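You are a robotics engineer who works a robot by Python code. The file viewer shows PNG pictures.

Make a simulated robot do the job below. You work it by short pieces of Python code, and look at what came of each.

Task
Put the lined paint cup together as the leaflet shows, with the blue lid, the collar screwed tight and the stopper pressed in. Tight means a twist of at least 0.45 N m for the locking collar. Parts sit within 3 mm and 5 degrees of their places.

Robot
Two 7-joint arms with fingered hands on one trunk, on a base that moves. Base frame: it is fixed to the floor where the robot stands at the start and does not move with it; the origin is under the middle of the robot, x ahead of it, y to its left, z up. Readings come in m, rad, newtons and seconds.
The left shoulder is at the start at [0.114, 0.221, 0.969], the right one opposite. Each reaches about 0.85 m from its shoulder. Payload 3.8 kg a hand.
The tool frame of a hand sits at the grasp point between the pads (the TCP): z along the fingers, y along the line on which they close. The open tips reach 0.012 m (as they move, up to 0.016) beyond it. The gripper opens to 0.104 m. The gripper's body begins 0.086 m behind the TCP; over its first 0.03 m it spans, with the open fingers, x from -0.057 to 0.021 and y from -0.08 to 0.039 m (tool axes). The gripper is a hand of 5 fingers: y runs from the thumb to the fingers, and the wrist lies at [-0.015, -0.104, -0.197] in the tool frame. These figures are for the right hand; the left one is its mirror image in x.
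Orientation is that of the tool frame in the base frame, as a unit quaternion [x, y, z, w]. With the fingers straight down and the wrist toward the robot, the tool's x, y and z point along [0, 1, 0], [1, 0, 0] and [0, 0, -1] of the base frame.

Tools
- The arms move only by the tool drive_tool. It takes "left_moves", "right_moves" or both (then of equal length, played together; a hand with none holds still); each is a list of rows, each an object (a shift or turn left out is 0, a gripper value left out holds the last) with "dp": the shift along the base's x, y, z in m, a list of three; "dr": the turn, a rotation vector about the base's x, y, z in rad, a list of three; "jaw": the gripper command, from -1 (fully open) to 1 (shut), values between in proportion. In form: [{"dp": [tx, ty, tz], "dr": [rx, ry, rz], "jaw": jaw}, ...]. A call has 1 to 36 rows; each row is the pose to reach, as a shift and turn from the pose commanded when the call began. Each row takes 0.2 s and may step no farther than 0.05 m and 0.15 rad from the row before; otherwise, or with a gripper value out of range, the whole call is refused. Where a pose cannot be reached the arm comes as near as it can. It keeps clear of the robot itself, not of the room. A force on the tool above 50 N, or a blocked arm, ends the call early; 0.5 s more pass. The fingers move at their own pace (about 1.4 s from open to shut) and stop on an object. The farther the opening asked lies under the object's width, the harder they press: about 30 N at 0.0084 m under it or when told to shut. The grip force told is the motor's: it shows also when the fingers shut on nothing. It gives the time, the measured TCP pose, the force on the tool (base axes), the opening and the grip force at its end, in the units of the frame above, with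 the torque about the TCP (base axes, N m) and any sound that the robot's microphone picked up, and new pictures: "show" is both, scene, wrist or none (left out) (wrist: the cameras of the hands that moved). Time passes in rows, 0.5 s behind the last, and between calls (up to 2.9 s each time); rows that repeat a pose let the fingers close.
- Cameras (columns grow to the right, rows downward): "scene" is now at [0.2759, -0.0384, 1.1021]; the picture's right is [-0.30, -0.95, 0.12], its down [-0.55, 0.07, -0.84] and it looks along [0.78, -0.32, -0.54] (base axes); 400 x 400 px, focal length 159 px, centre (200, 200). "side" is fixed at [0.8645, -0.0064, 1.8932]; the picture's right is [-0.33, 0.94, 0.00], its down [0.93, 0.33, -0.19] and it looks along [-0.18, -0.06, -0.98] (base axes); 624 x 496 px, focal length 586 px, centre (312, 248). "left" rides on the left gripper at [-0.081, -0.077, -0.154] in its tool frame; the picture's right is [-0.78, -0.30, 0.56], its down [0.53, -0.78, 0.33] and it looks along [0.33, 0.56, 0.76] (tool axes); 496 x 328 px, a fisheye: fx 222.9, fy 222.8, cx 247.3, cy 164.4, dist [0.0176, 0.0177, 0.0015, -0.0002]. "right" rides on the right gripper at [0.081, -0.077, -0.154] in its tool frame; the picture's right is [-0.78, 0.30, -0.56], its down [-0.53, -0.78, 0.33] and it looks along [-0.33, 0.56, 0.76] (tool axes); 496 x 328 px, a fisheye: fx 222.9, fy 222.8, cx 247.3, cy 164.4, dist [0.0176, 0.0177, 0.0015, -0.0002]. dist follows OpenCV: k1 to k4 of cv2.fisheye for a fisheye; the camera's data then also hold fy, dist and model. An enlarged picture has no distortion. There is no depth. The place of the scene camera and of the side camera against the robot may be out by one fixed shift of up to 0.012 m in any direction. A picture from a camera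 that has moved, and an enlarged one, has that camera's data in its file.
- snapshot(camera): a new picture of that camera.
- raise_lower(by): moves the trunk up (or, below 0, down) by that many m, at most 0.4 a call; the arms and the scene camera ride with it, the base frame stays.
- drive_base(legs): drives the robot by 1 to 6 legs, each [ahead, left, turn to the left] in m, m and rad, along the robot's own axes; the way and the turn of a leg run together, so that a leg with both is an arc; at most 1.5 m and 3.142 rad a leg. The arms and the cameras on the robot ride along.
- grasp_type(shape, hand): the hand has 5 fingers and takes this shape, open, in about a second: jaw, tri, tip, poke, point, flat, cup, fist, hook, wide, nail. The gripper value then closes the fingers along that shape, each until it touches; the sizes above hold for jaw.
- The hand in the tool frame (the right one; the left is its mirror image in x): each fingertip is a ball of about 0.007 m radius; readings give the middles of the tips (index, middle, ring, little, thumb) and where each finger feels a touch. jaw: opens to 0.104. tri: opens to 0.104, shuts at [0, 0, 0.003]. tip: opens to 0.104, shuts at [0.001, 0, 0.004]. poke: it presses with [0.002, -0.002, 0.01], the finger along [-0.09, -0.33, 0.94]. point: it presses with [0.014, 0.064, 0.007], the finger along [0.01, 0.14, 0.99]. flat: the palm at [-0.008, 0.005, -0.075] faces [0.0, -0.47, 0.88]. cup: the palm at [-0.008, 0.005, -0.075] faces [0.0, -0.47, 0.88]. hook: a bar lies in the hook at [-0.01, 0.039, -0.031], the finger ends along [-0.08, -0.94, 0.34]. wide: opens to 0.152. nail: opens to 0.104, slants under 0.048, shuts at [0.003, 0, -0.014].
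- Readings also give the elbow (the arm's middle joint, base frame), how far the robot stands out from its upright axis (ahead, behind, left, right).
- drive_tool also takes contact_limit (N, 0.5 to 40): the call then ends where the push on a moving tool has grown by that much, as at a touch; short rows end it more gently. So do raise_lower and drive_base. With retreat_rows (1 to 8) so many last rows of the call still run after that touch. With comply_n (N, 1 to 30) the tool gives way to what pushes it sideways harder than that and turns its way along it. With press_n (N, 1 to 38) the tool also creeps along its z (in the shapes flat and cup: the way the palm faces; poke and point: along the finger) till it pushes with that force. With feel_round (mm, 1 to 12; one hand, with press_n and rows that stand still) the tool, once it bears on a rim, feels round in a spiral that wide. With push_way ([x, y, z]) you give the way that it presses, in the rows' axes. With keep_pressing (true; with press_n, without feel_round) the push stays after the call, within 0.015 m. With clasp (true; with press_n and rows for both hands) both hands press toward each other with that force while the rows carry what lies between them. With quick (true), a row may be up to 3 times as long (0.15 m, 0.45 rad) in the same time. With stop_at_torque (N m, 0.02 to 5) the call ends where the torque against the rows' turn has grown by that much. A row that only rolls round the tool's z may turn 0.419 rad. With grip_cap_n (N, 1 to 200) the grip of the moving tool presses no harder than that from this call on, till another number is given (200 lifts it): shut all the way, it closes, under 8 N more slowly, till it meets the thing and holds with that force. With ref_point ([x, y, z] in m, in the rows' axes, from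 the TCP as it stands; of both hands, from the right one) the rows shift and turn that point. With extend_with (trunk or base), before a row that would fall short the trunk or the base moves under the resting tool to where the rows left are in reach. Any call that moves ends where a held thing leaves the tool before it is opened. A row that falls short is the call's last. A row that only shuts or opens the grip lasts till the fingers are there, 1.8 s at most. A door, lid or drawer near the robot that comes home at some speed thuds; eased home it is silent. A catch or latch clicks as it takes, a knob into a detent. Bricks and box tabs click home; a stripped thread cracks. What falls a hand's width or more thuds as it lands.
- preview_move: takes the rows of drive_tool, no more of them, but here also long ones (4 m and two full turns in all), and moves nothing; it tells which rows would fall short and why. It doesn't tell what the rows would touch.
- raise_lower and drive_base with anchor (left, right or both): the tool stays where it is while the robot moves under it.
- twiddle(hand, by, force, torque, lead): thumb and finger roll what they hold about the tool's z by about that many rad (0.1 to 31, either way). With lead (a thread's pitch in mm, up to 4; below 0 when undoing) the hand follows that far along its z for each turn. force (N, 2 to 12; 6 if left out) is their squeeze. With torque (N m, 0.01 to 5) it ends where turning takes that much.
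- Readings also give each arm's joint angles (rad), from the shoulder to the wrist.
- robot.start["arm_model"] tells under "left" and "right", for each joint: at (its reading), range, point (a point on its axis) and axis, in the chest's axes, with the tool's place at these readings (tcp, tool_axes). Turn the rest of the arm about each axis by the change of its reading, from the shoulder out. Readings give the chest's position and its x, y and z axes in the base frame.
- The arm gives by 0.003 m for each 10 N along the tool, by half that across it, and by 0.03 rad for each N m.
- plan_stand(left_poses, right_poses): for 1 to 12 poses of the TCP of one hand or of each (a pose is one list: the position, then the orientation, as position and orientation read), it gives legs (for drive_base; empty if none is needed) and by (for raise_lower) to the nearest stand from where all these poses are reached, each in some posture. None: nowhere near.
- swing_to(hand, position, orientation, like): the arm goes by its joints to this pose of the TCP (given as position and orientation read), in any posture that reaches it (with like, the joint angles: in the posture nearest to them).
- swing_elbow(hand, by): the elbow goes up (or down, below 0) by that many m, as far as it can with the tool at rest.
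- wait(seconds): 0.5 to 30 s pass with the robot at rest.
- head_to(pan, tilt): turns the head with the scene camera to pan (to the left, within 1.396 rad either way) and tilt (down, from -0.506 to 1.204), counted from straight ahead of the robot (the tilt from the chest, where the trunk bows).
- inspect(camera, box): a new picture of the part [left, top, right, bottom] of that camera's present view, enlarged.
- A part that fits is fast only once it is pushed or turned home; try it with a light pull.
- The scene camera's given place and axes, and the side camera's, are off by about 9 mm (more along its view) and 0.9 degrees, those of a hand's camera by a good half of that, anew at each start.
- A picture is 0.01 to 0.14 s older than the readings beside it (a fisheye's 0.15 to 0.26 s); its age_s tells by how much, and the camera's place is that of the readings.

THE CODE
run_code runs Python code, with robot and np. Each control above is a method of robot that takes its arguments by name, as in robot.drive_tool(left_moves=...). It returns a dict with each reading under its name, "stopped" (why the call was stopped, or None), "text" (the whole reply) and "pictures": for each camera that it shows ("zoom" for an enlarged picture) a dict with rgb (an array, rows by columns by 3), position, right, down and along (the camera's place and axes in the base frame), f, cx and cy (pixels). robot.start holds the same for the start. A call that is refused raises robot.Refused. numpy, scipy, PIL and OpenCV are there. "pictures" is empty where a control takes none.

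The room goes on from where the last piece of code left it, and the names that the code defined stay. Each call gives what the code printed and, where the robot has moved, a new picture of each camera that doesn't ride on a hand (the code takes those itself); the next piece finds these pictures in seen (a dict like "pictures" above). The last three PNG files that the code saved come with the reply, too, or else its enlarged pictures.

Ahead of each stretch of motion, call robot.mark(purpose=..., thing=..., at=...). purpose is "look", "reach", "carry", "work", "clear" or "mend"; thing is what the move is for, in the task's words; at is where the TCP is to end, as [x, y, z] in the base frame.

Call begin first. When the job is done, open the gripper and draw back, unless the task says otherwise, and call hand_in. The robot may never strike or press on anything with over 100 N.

Request:
begin()

```text
The code runs in /workdir/runs/start0.
clock: 0.0
left_position: [0.5011, 0.0963, 1.064]
left_orientation: [0.707, 0.707, 0.0, 0.0]
left_force: [0.2, 0.4, -0.6]
left_wrist_torque: [0.0, -0.02, 0.0]
left_gripper_width: 0.1038
left_grip_force: 0.2
left_shape: jaw
left_fingertips: [[-0.0061, 0.058, 0.0029], [0.0115, 0.0589, 0.0041], [0.0282, 0.0603, 0.0002], [0.0435, 0.0569, -0.0195], [0.0, -0.0592, 0.0023]]
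left_joint angles: [2.246, 0.607, -0.981, 1.852, 1.382, -2.011, 1.117]
left_elbow: [0.3491, 0.3645, 1.0579]
right_position: [0.4798, -0.3553, 1.0578]
right_orientation: [0.707, 0.707, 0.0, 0.0]
right_force: [-0.5, 0.2, -0.2]
right_wrist_torque: [0.06, 0.01, 0.02]
right_gripper_width: 0.1034
right_grip_force: 0.1
right_shape: jaw
right_fingertips: [[0.0063, 0.0578, 0.0033], [-0.0111, 0.0594, 0.0033], [-0.0285, 0.0593, 0.0002], [-0.0431, 0.0571, -0.0185], [-0.0001, -0.0594, 0.0012]]
right_joint angles: [0.56, 1.932, 0.497, 1.878, 1.88, -1.48, 0.461]
right_elbow: [0.1186, -0.4878, 1.0856]
trunk travel left (down, up): [-0.075, 0.381]
robot x, y, heading: [-0.004, 0.0023, 0.001]
stands out: [0.578, 0.316, 0.443, 0.564]
chest position: [0.0774, 0.0002, 0.984]
chest axes: [[0.9295, 0.0, -0.3689], [0.0, 1.0, 0.0001], [0.3689, -0.0001, 0.9295]]
head pan, tilt: [-0.333, 0.213]
at 0 s; pictures: scene, side
```

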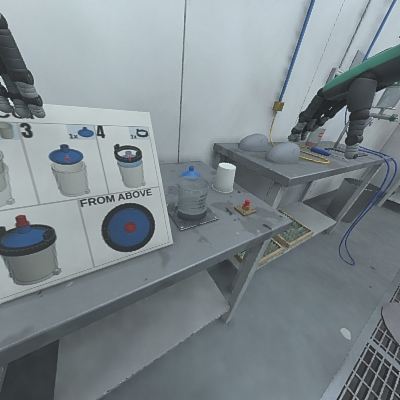

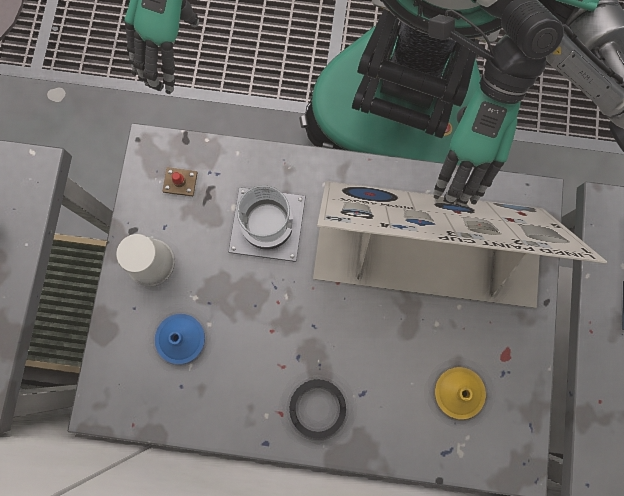

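```python
import numpy as np, cv2, pprint
from PIL import Image
print({k:(type(v)) for k,v in robot.start.items()})
pprint.pprint(robot.start["arm_model"])
for k,p in robot.start["pictures"].items():
    print(k,{a:b for a,b in p.items() if a!='rgb'})
r=robot.inspect(camera="scene", box=[0,90,200,310])
r=robot.inspect(camera="side", box=[300,160,620,310])
r=robot.inspect(camera="scene", box=[150,140,270,260])
```

```text
{'stopped': <class 'NoneType'>, 'text': <class 'str'>, 'clock': <class 'float'>, 'left_position': <class 'list'>, 'left_orientation': <class 'list'>, 'left_force': <class 'list'>, 'left_wrist_torque': <class 'list'>, 'left_gripper_width': <class 'float'>, 'left_grip_force': <class 'float'>, 'left_shape': <class 'str'>, 'left_fingertips': <class 'list'>, 'left_joint angles': <class 'list'>, 'left_elbow': <class 'list'>, 'right_position': <class 'list'>, 'right_orientation': <class 'list'>, 'right_force': <class 'list'>, 'right_wrist_torque': <class 'list'>, 'right_gripper_width': <class 'float'>, 'right_grip_force': <class 'float'>, 'right_shape': <class 'str'>, 'right_fingertips': <class 'list'>, 'right_joint angles': <class 'list'>, 'right_elbow': <class 'list'>, 'trunk travel left (down, up)': <class 'list'>, 'robot x, y, heading': <class 'list'>, 'stands out': <class 'list'>, 'chest position': <class 'list'>, 'chest axes': <class 'list'>, 'head pan, tilt': <class 'list'>, 'pictures': <class 'dict'>, 'arm_model': <class 'dict'>}
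{'left': {'at': [2.24606, 0.6079, -0.98035, 1.85162, 1.383, -2.0101, 1.11684],
          'axis': [[0.0, -1.0, 0.0001],
                   [-0.6254, 0.0001, 0.7803],
                   [-0.6406, -0.5711, -0.5133],
                   [0.7676, -0.457, -0.4494],
                   [0.1563, 0.8134, -0.5602],
                   [-0.4674, -0.4388, -0.7675],
                   [-0.854, -0.0004, 0.5203]],
          'point': [[0.0396, 0.1521, 0.0001],
                    [0.0396, 0.2212, 0.0001],
                    [0.0957, 0.2712, 0.0451],
                    [0.2273, 0.3678, 0.1717],
                    [0.2293, 0.293, 0.251],
                    [0.1944, 0.1116, 0.376],
                    [0.2414, 0.1116, 0.3474]],
          'range': [[-1.15192, 2.96706],
                    [-0.40143, 2.56563],
                    [-2.56563, 2.56563],
                    [0.03491, 2.51327],
                    [-2.86234, 2.86234],
                    [-2.00713, 2.00713],
                    [-3.00197, 3.00197]],
          'slides': [False, False, False, False, False, False, False],
          'tcp': [0.3643, 0.0967, 0.2312],
          'tool_axes': [[-0.0005, 1.0, -0.0001],
                        [0.9295, 0.0005, 0.3689],
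                        [0.3689, 0.0001, -0.9295]]},
 'right': {'at': [0.55955,
                  1.93173,
                  0.49655,
                  1.87815,
                  1.87937,
                  -1.47952,
                  0.46147],
           'axis': [[0.0, -1.0, 0.0001],
                    [-0.8473, 0.0, -0.5311],
                    [-0.1876, -0.9355, 0.2993],
                    [-0.8405, 0.3106, 0.4439],
                    [0.5412, 0.4434, 0.7145],
                    [0.2315, -0.8954, 0.3804],
                    [0.8544, 0.0001, -0.5196]],
           'point': [[0.0396, -0.152, 0.0002],
                     [0.0396, -0.221, 0.0002],
                     [0.0232, -0.303, 0.0264],
                     [-0.0002, -0.4893, 0.1126],
                     [0.0559, -0.4676, 0.2035],
                     [0.1766, -0.3687, 0.3629],
                     [0.2236, -0.3687, 0.3343]],
           'range': [[-1.15192, 2.96706],
                     [-0.40143, 2.56563],
                     [-2.56563, 2.56563],
                     [0.03491, 2.51327],
                     [-2.86234, 2.86234],
                     [-2.00713, 2.00713],
                     [-3.00197, 3.00197]],
           'slides': [False, False, False, False, False, False, False],
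           'tcp': [0.3466, -0.3537, 0.2182],
           'tool_axes': [[-0.0002, 1.0, 0.0],
                         [0.9292, 0.0001, 0.3696],
                         [0.3696, 0.0, -0.9292]]}}
scene {'position': array([ 0.2759, -0.0384,  1.1021]), 'right': array([-0.3035, -0.9452,  0.1204]), 'down': array([-0.5456,  0.0688, -0.8352]), 'along': array([ 0.7812, -0.3192, -0.5366]), 'f': 159.0, 'cx': 200.0, 'cy': 200.0, 'age_s': 0.017}
right {'position': array([ 0.4035, -0.2721,  1.2122]), 'right': array([ 0.2949, -0.777 ,  0.5563]), 'down': array([-0.7774, -0.5336, -0.3332]), 'along': array([ 0.5557, -0.3342, -0.7613]), 'f': 222.9, 'cx': 247.3, 'cy': 164.4, 'fy': 222.8, 'dist': array([ 0.0176,  0.0177,  0.0015, -0.0002]), 'model': 'fisheye', 'age_s': 0.224}
left {'position': array([0.4241, 0.0159, 1.2194]), 'right': array([-0.2968, -0.7761, -0.5563]), 'down': array([-0.7774,  0.5347, -0.3314]), 'along': array([ 0.5547,  0.3342, -0.762 ]), 'f': 222.9, 'cx': 247.3, 'cy': 164.4, 'fy': 222.8, 'dist': array([ 0.0176,  0.0177,  0.0015, -0.0002]), 'model': 'fisheye', 'age_s': 0.221}
side {'position': array([ 0.8645, -0.0064,  1.8932]), 'right': array([-0.3321,  0.9432,  0.    ]), 'down': array([ 0.9253,  0.3258, -0.1944]), 'along': array([-0.1834, -0.0646, -0.9809]), 'f': 586.5, 'cx': 312.0, 'cy': 248.0, 'age_s': 0.076}
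at 0 s; pictures: 002_zoom.png, 003_zoom.png, 004_zoom.png
```

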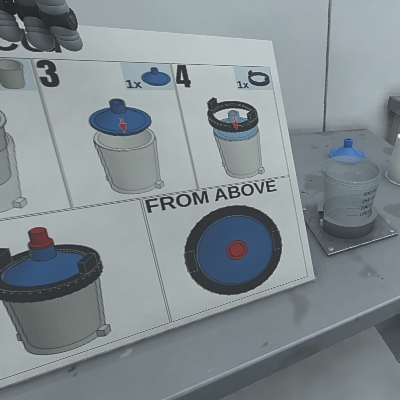

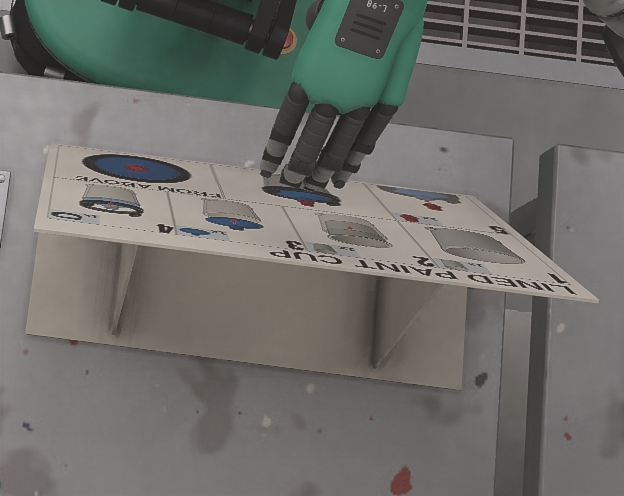

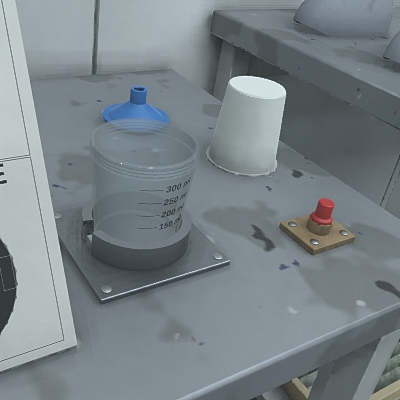

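```python
def save(p,name,scale=1):
    im=Image.fromarray(np.asarray(p['rgb']).astype(np.uint8))
    if scale!=1: im=im.resize((int(im.width*scale),int(im.height*scale)),Image.LANCZOS)
    im.save(name)
r=robot.snapshot(camera="left"); save(r['pictures']['left'],'l.png',2)
r=robot.snapshot(camera="right"); save(r['pictures']['right'],'r.png',2)
r=robot.inspect(camera="side", box=[100,150,320,380]); save(r['pictures']['zoom'],'s.png',1.5)
```

```text
at 0 s; pictures: l.png, r.png, s.png
```

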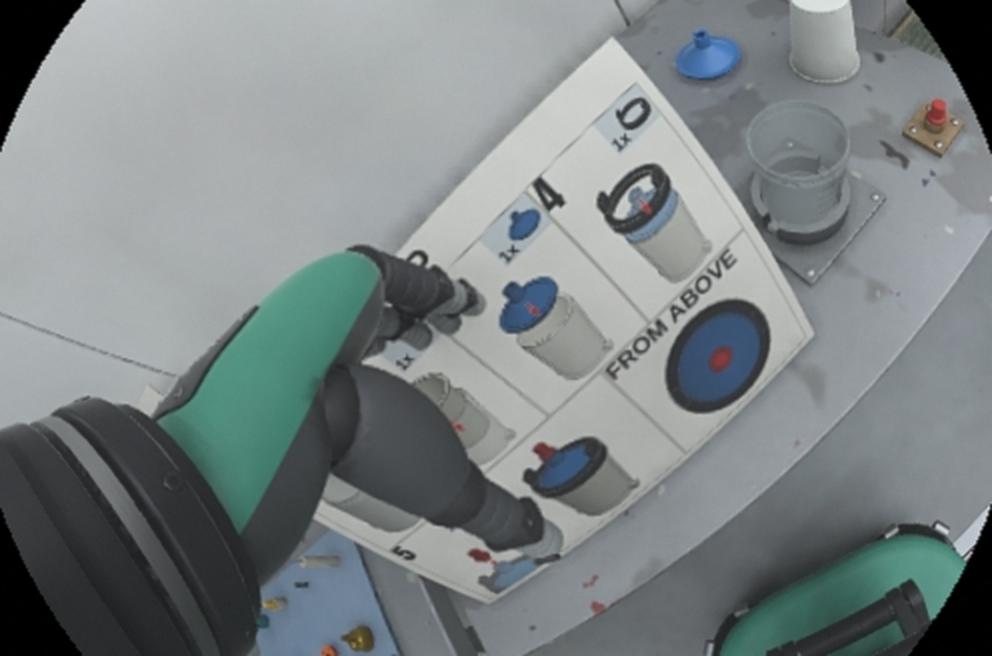

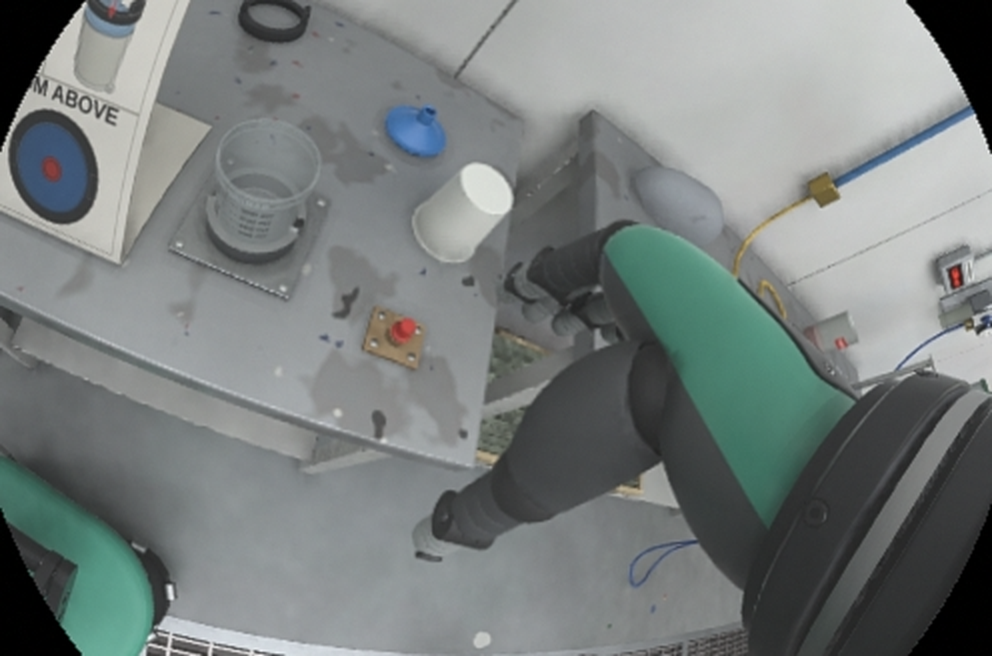

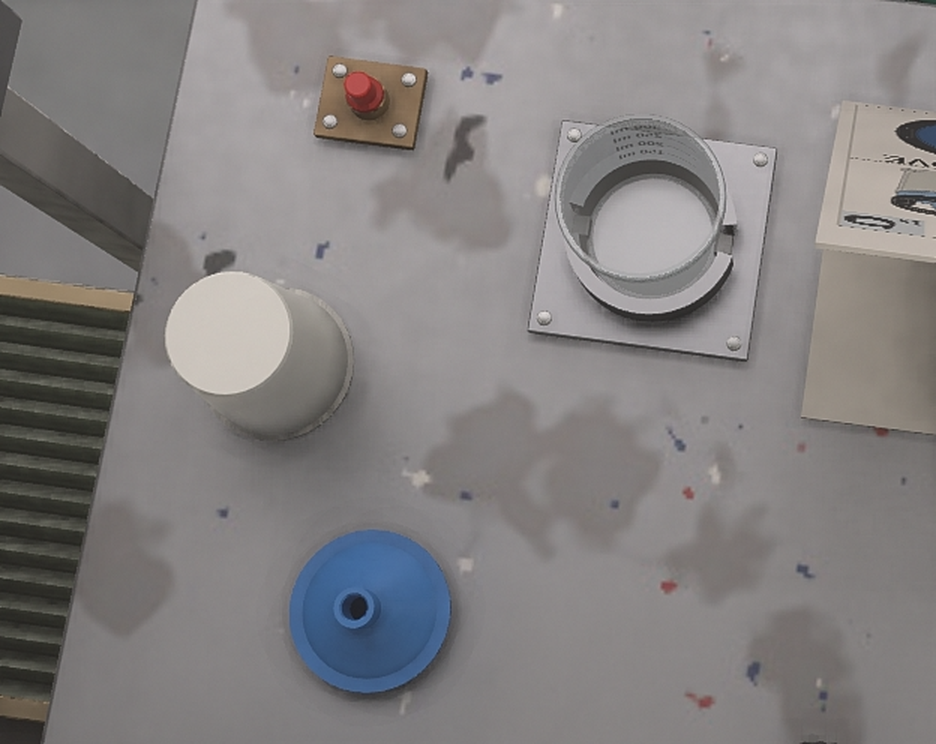

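```python
r=robot.inspect(camera="left", box=[140,160,330,310]); save(r['pictures']['zoom'],'l.png',2)
r=robot.inspect(camera="left", box=[240,30,400,190]); save(r['pictures']['zoom'],'r.png',2)
r=robot.inspect(camera="side", box=[420,180,620,280]); 
im=Image.fromarray(r['pictures']['zoom']['rgb']).rotate(180); im=im.resize((im.width*2,im.height*3),Image.LANCZOS); im.save('s.png')
print({a:b for a,b in r['pictures']['zoom'].items() if a!='rgb'}, r['pictures']['zoom']['rgb'].shape)
```

```text
{'position': array([ 0.8645, -0.0064,  1.8932]), 'right': array([-0.3321,  0.9432,  0.    ]), 'down': array([ 0.9253,  0.3258, -0.1944]), 'along': array([-0.1834, -0.0646, -0.9809]), 'f': 1830.0, 'cx': -337.0, 'cy': 304.2, 'age_s': 0.076} (496, 624, 3)
at 0 s; pictures: l.png, r.png, s.png
```

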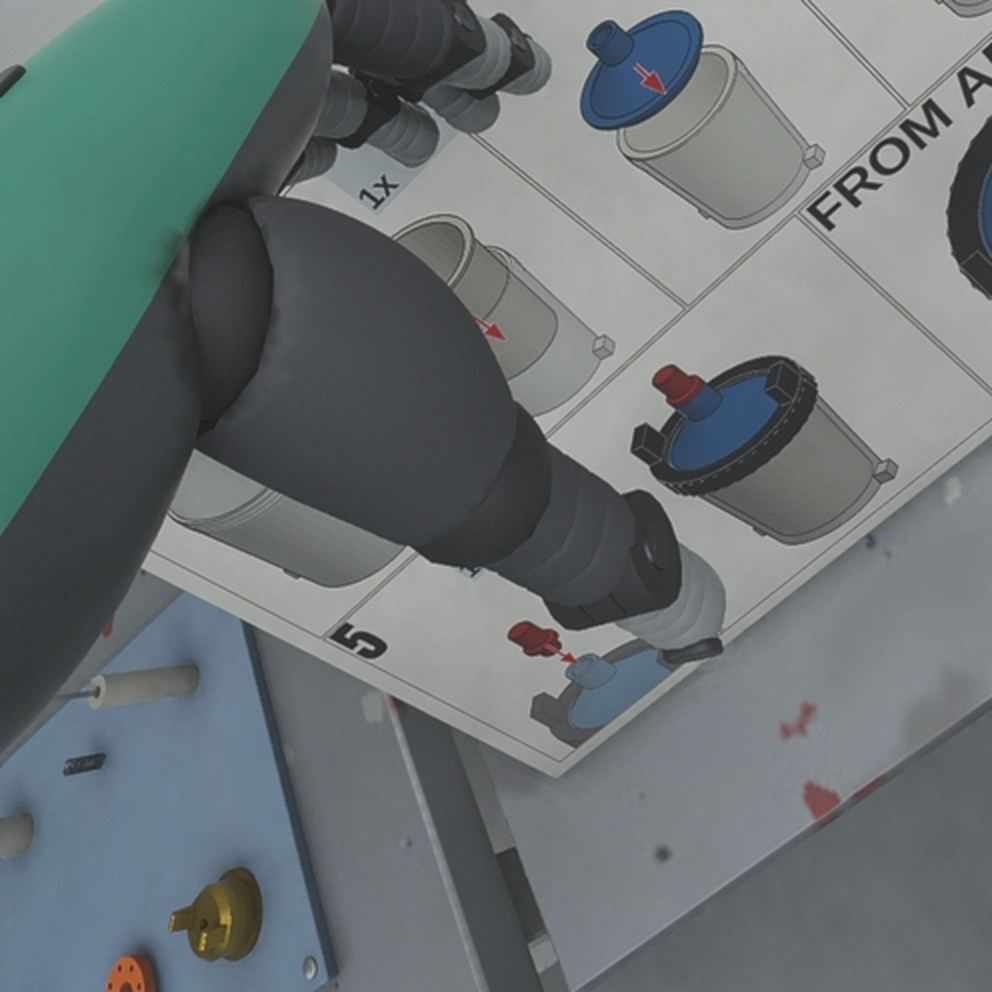

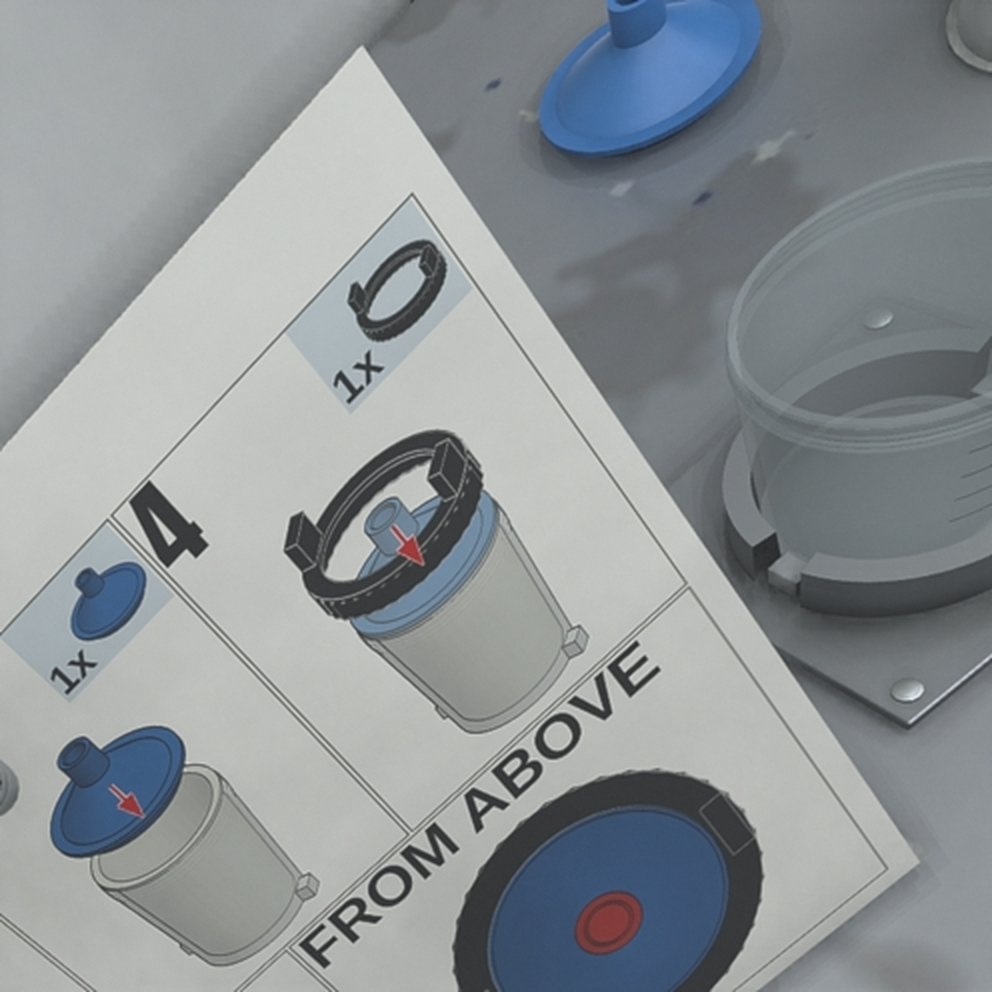

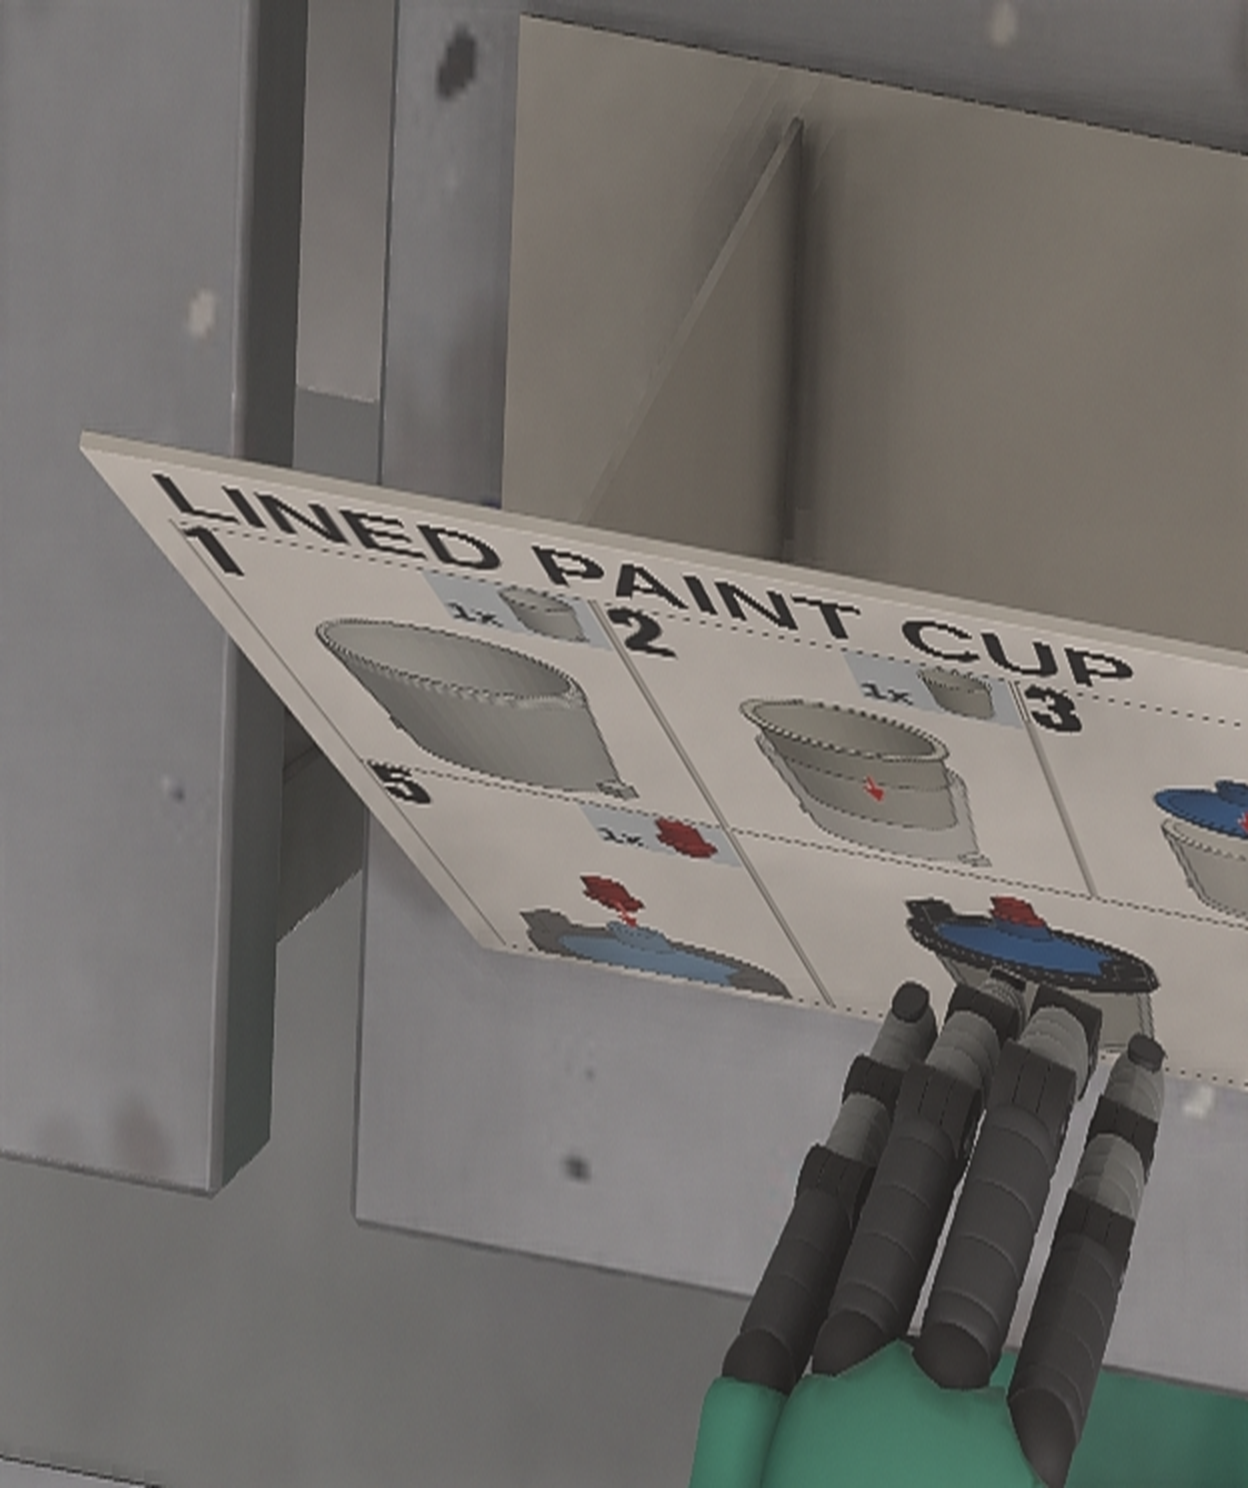

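```python
Z={}
def zoom(cam,box,key=None,scale=1.5,name=None):
    r=robot.inspect(camera=cam, box=[int(round(b)) for b in box]); p=r['pictures']['zoom']
    if key: Z[key]=p
    if name: save(p,name,scale)
    return p
def info(p): return {a:(np.round(b,4).tolist() if hasattr(b,'shape') else b) for a,b in p.items() if a!='rgb'}
p=zoom('side',[212,178,316,262],'s_cup',2,'a.png'); print(info(p))
p=zoom('side',[266,367,370,451],'s_col',2,'b.png'); print(info(p))
p=zoom('side',[128,140,232,224],'s_stop',2,'c.png'); print(info(p))
p=zoom('side',[93,217,197,301],'s_lin'); print(info(p))
p=zoom('side',[128,297,232,381],'s_lid'); print(info(p))
```

```text
{'position': [0.8645, -0.0064, 1.8932], 'right': [-0.3321, 0.9432, 0.0], 'down': [0.9253, 0.3258, -0.1944], 'along': [-0.1834, -0.0646, -0.9809], 'f': 3463.3, 'cx': 595.4, 'cy': 413.3, 'age_s': 0.076}
{'position': [0.8645, -0.0064, 1.8932], 'right': [-0.3321, 0.9432, 0.0], 'down': [0.9253, 0.3258, -0.1944], 'along': [-0.1834, -0.0646, -0.9809], 'f': 3463.3, 'cx': 276.6, 'cy': -702.7, 'age_s': 0.076}
{'position': [0.8645, -0.0064, 1.8932], 'right': [-0.3321, 0.9432, 0.0], 'down': [0.9253, 0.3258, -0.1944], 'along': [-0.1834, -0.0646, -0.9809], 'f': 3463.3, 'cx': 1091.4, 'cy': 637.7, 'age_s': 0.076}
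{'position': [0.8645, -0.0064, 1.8932], 'right': [-0.3321, 0.9432, 0.0], 'down': [0.9253, 0.3258, -0.1944], 'along': [-0.1834, -0.0646, -0.9809], 'f': 3463.3, 'cx': 1298.1, 'cy': 183.0, 'age_s': 0.076}
{'position': [0.8645, -0.0064, 1.8932], 'right': [-0.3321, 0.9432, 0.0], 'down': [0.9253, 0.3258, -0.1944], 'along': [-0.1834, -0.0646, -0.9809], 'f': 3463.3, 'cx': 1091.4, 'cy': -289.3, 'age_s': 0.076}
at 0 s; pictures: a.png, b.png, c.png
```

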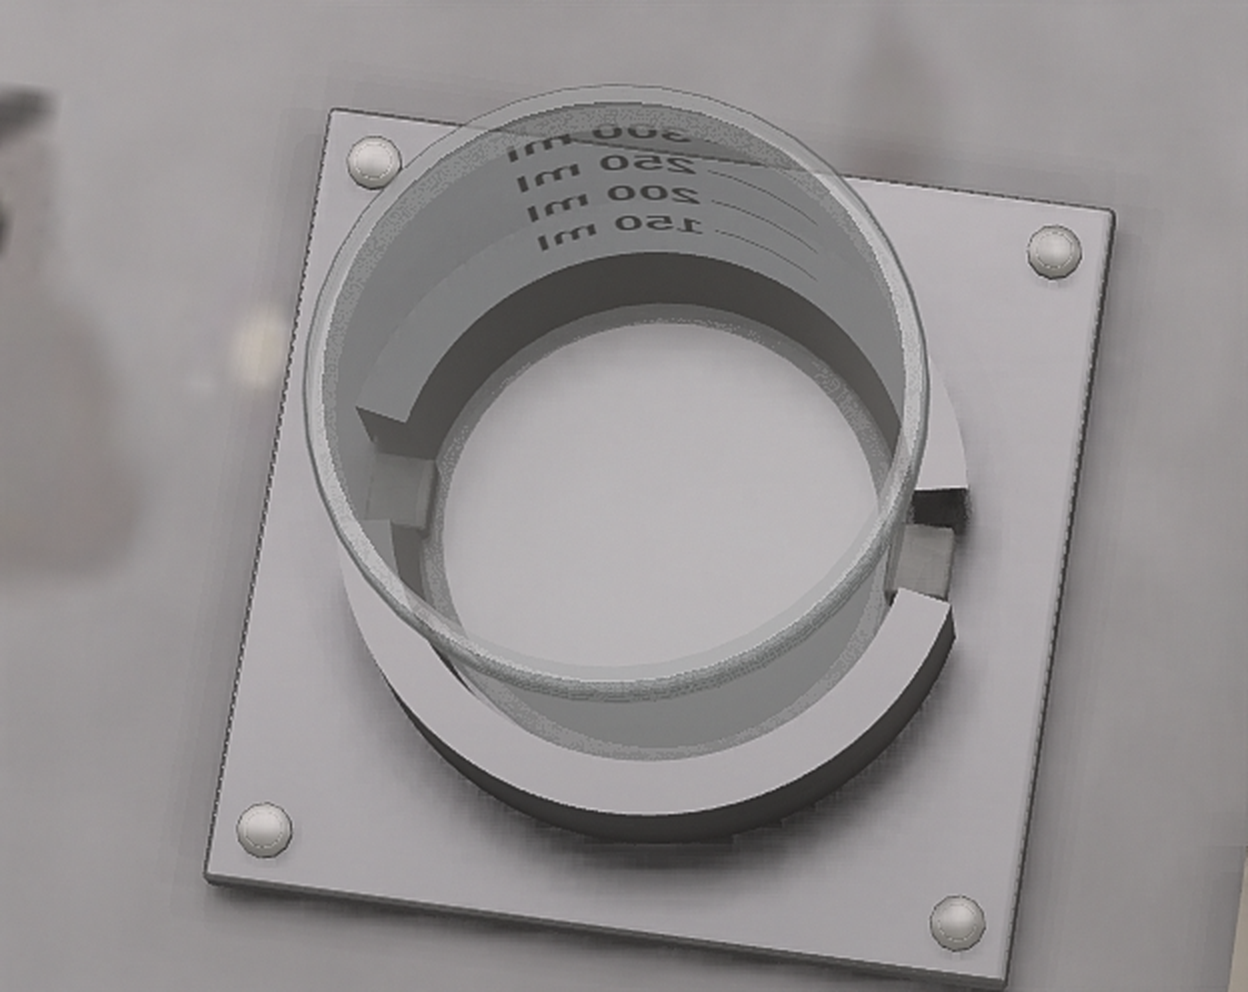

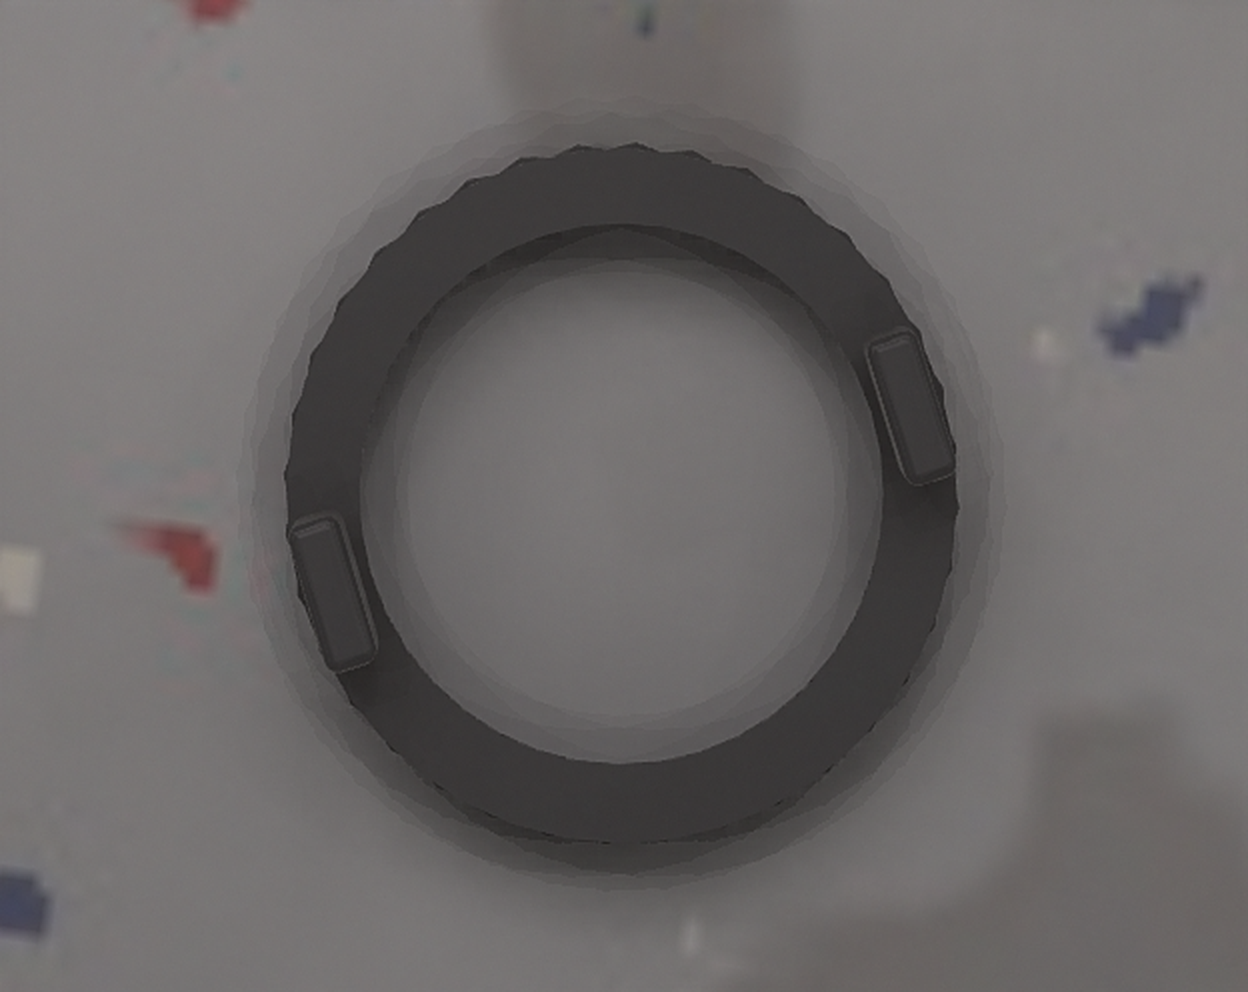

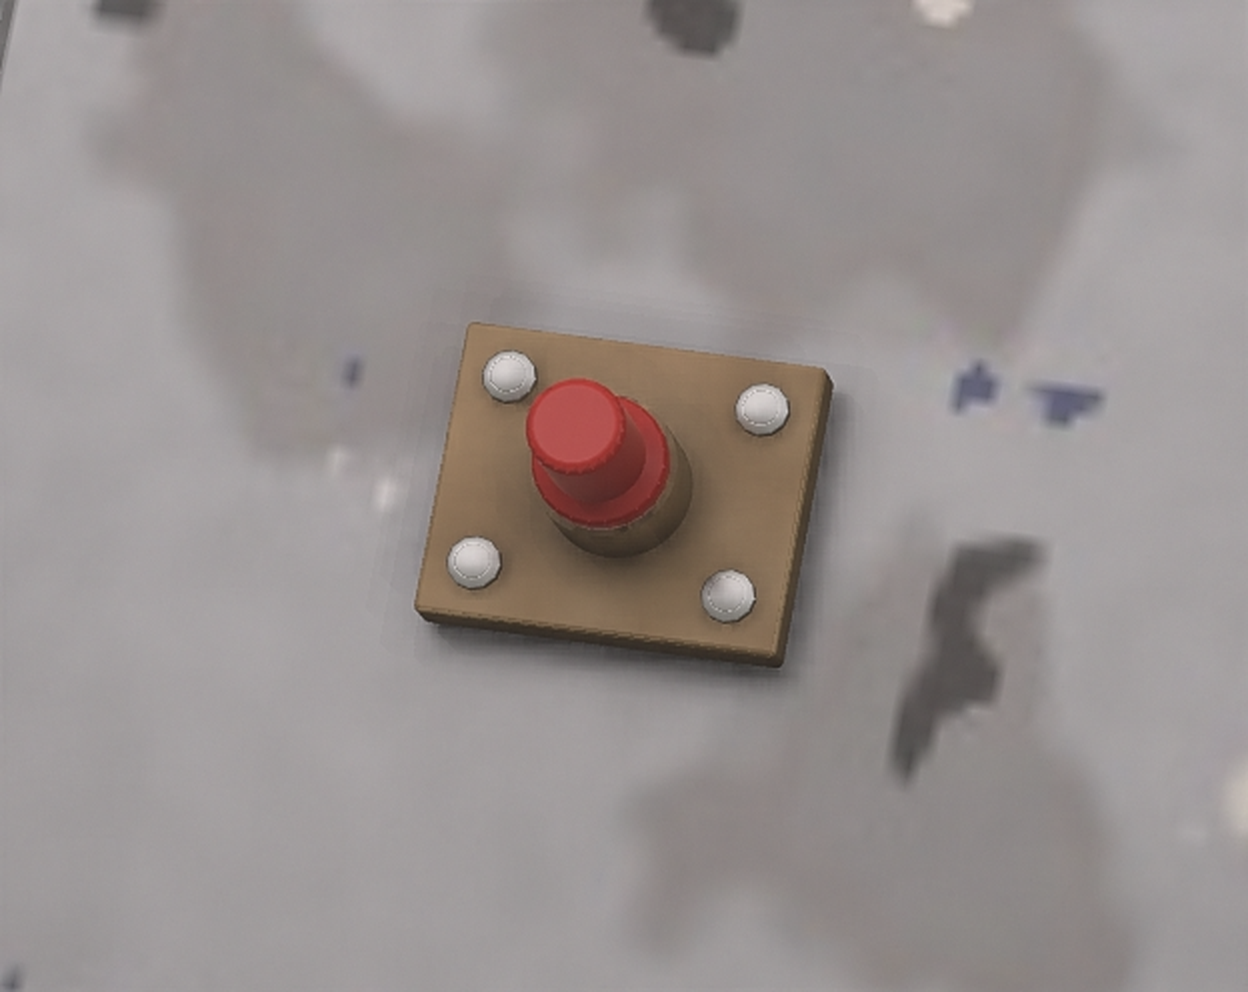

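```python
p=zoom('right',[82,55,182,155],'r_cup',2,'a.png'); print(info(p))
p=zoom('right',[185,45,275,135],'r_lin',2,'b.png'); print(info(p))
p=zoom('right',[168,138,228,198],'r_stop',2,'c.png'); print(info(p))
```

```text
{'position': [0.4035, -0.2721, 1.2122], 'right': [0.2949, -0.777, 0.5563], 'down': [-0.7774, -0.5336, -0.3332], 'along': [0.5557, -0.3342, -0.7613], 'f': 725.0, 'cx': 714.4, 'cy': 500.3, 'age_s': 0.224}
{'position': [0.4035, -0.2721, 1.2122], 'right': [0.2949, -0.777, 0.5563], 'down': [-0.7774, -0.5336, -0.3332], 'along': [0.5557, -0.3342, -0.7613], 'f': 1048.6, 'cx': 341.5, 'cy': 635.2, 'age_s': 0.224}
{'position': [0.4035, -0.2721, 1.2122], 'right': [0.2949, -0.777, 0.5563], 'down': [-0.7774, -0.5336, -0.3332], 'along': [0.5557, -0.3342, -0.7613], 'f': 1727.9, 'cx': 645.4, 'cy': 218.4, 'age_s': 0.224}
at 0 s; pictures: a.png, b.png, c.png
```

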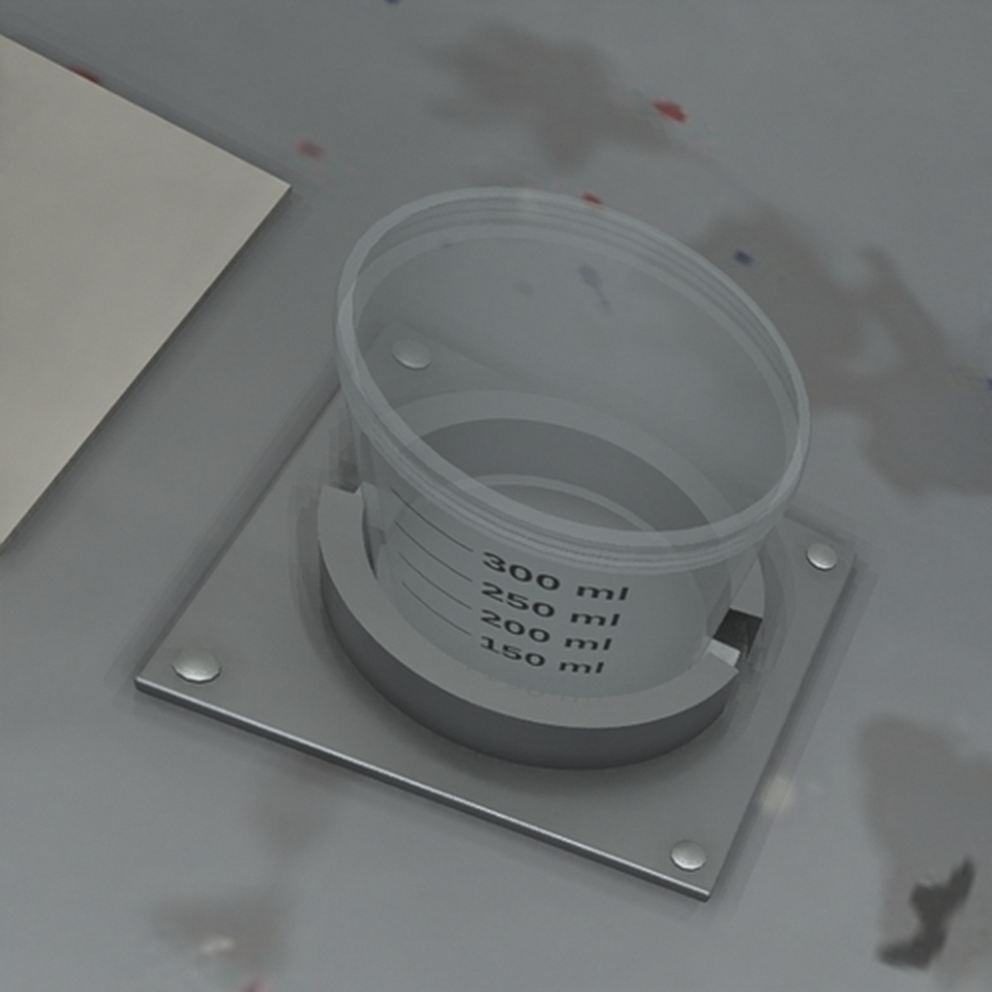

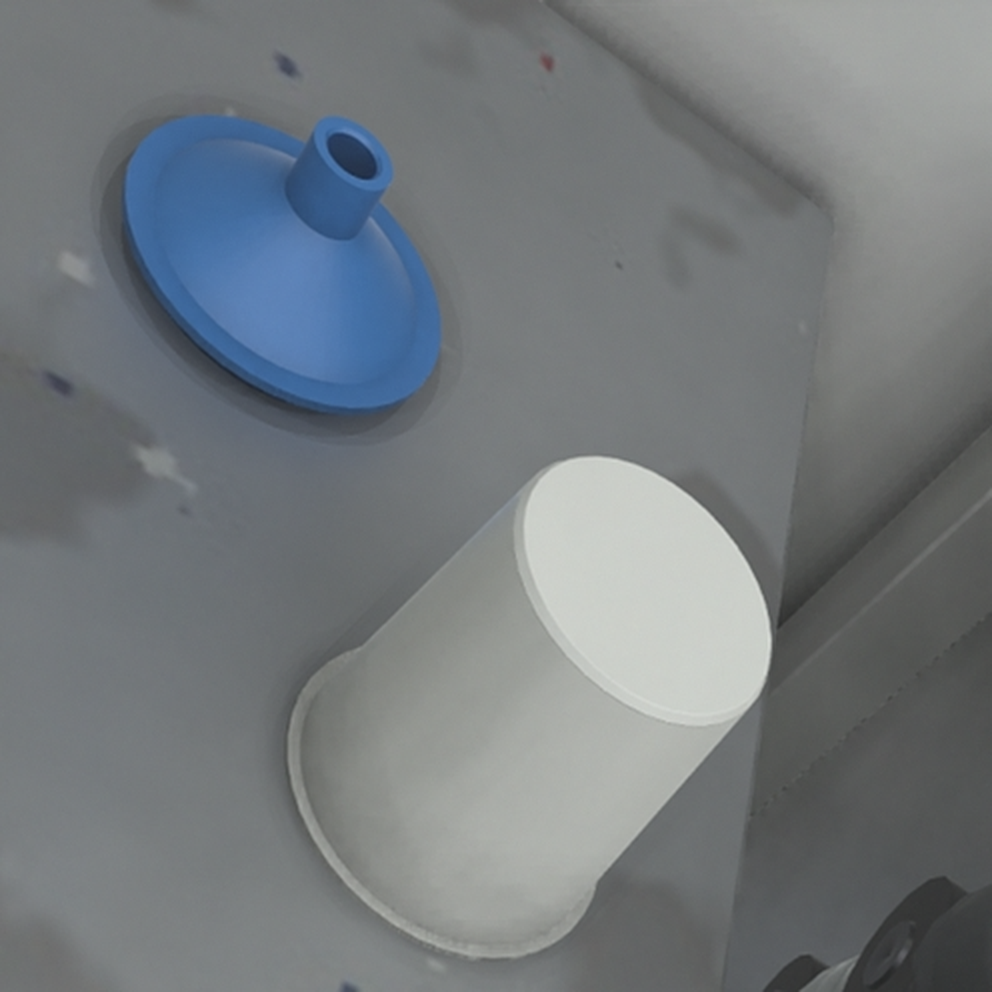

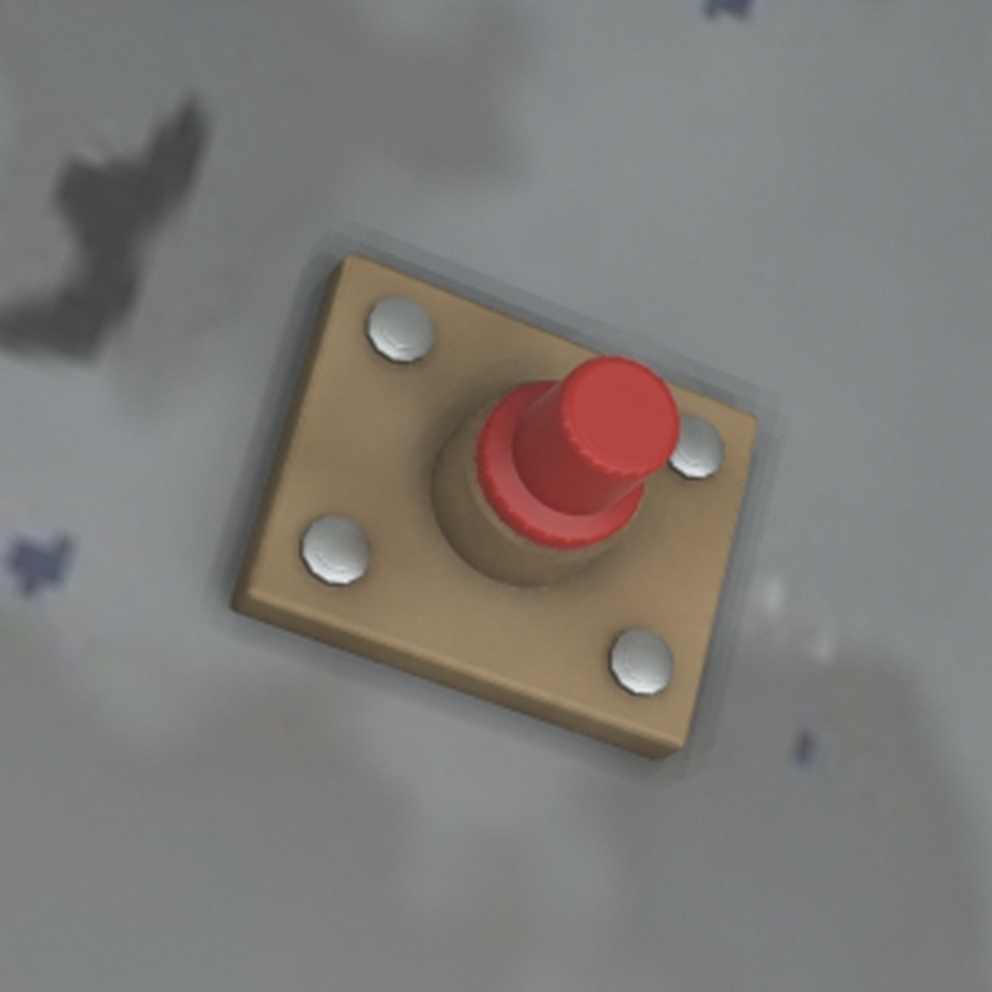

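```python
p=zoom('scene',[160,163,228,231],'h_cup',2.5,'a.png'); print(info(p))
p=zoom('scene',[200,155,268,223],'h_lin',2.5,'b.png'); print(info(p))
save(Z['s_lin'],'c.png',2)
```

```text
{'position': [0.2759, -0.0384, 1.1021], 'right': [-0.3035, -0.9452, 0.1204], 'down': [-0.5456, 0.0688, -0.8352], 'along': [0.7812, -0.3192, -0.5366], 'f': 935.1, 'cx': 235.3, 'cy': 217.6, 'age_s': 0.017}
{'position': [0.2759, -0.0384, 1.1021], 'right': [-0.3035, -0.9452, 0.1204], 'down': [-0.5456, 0.0688, -0.8352], 'along': [0.7812, -0.3192, -0.5366], 'f': 935.1, 'cx': 0.0, 'cy': 264.7, 'age_s': 0.017}
at 0 s; pictures: a.png, b.png, c.png
```

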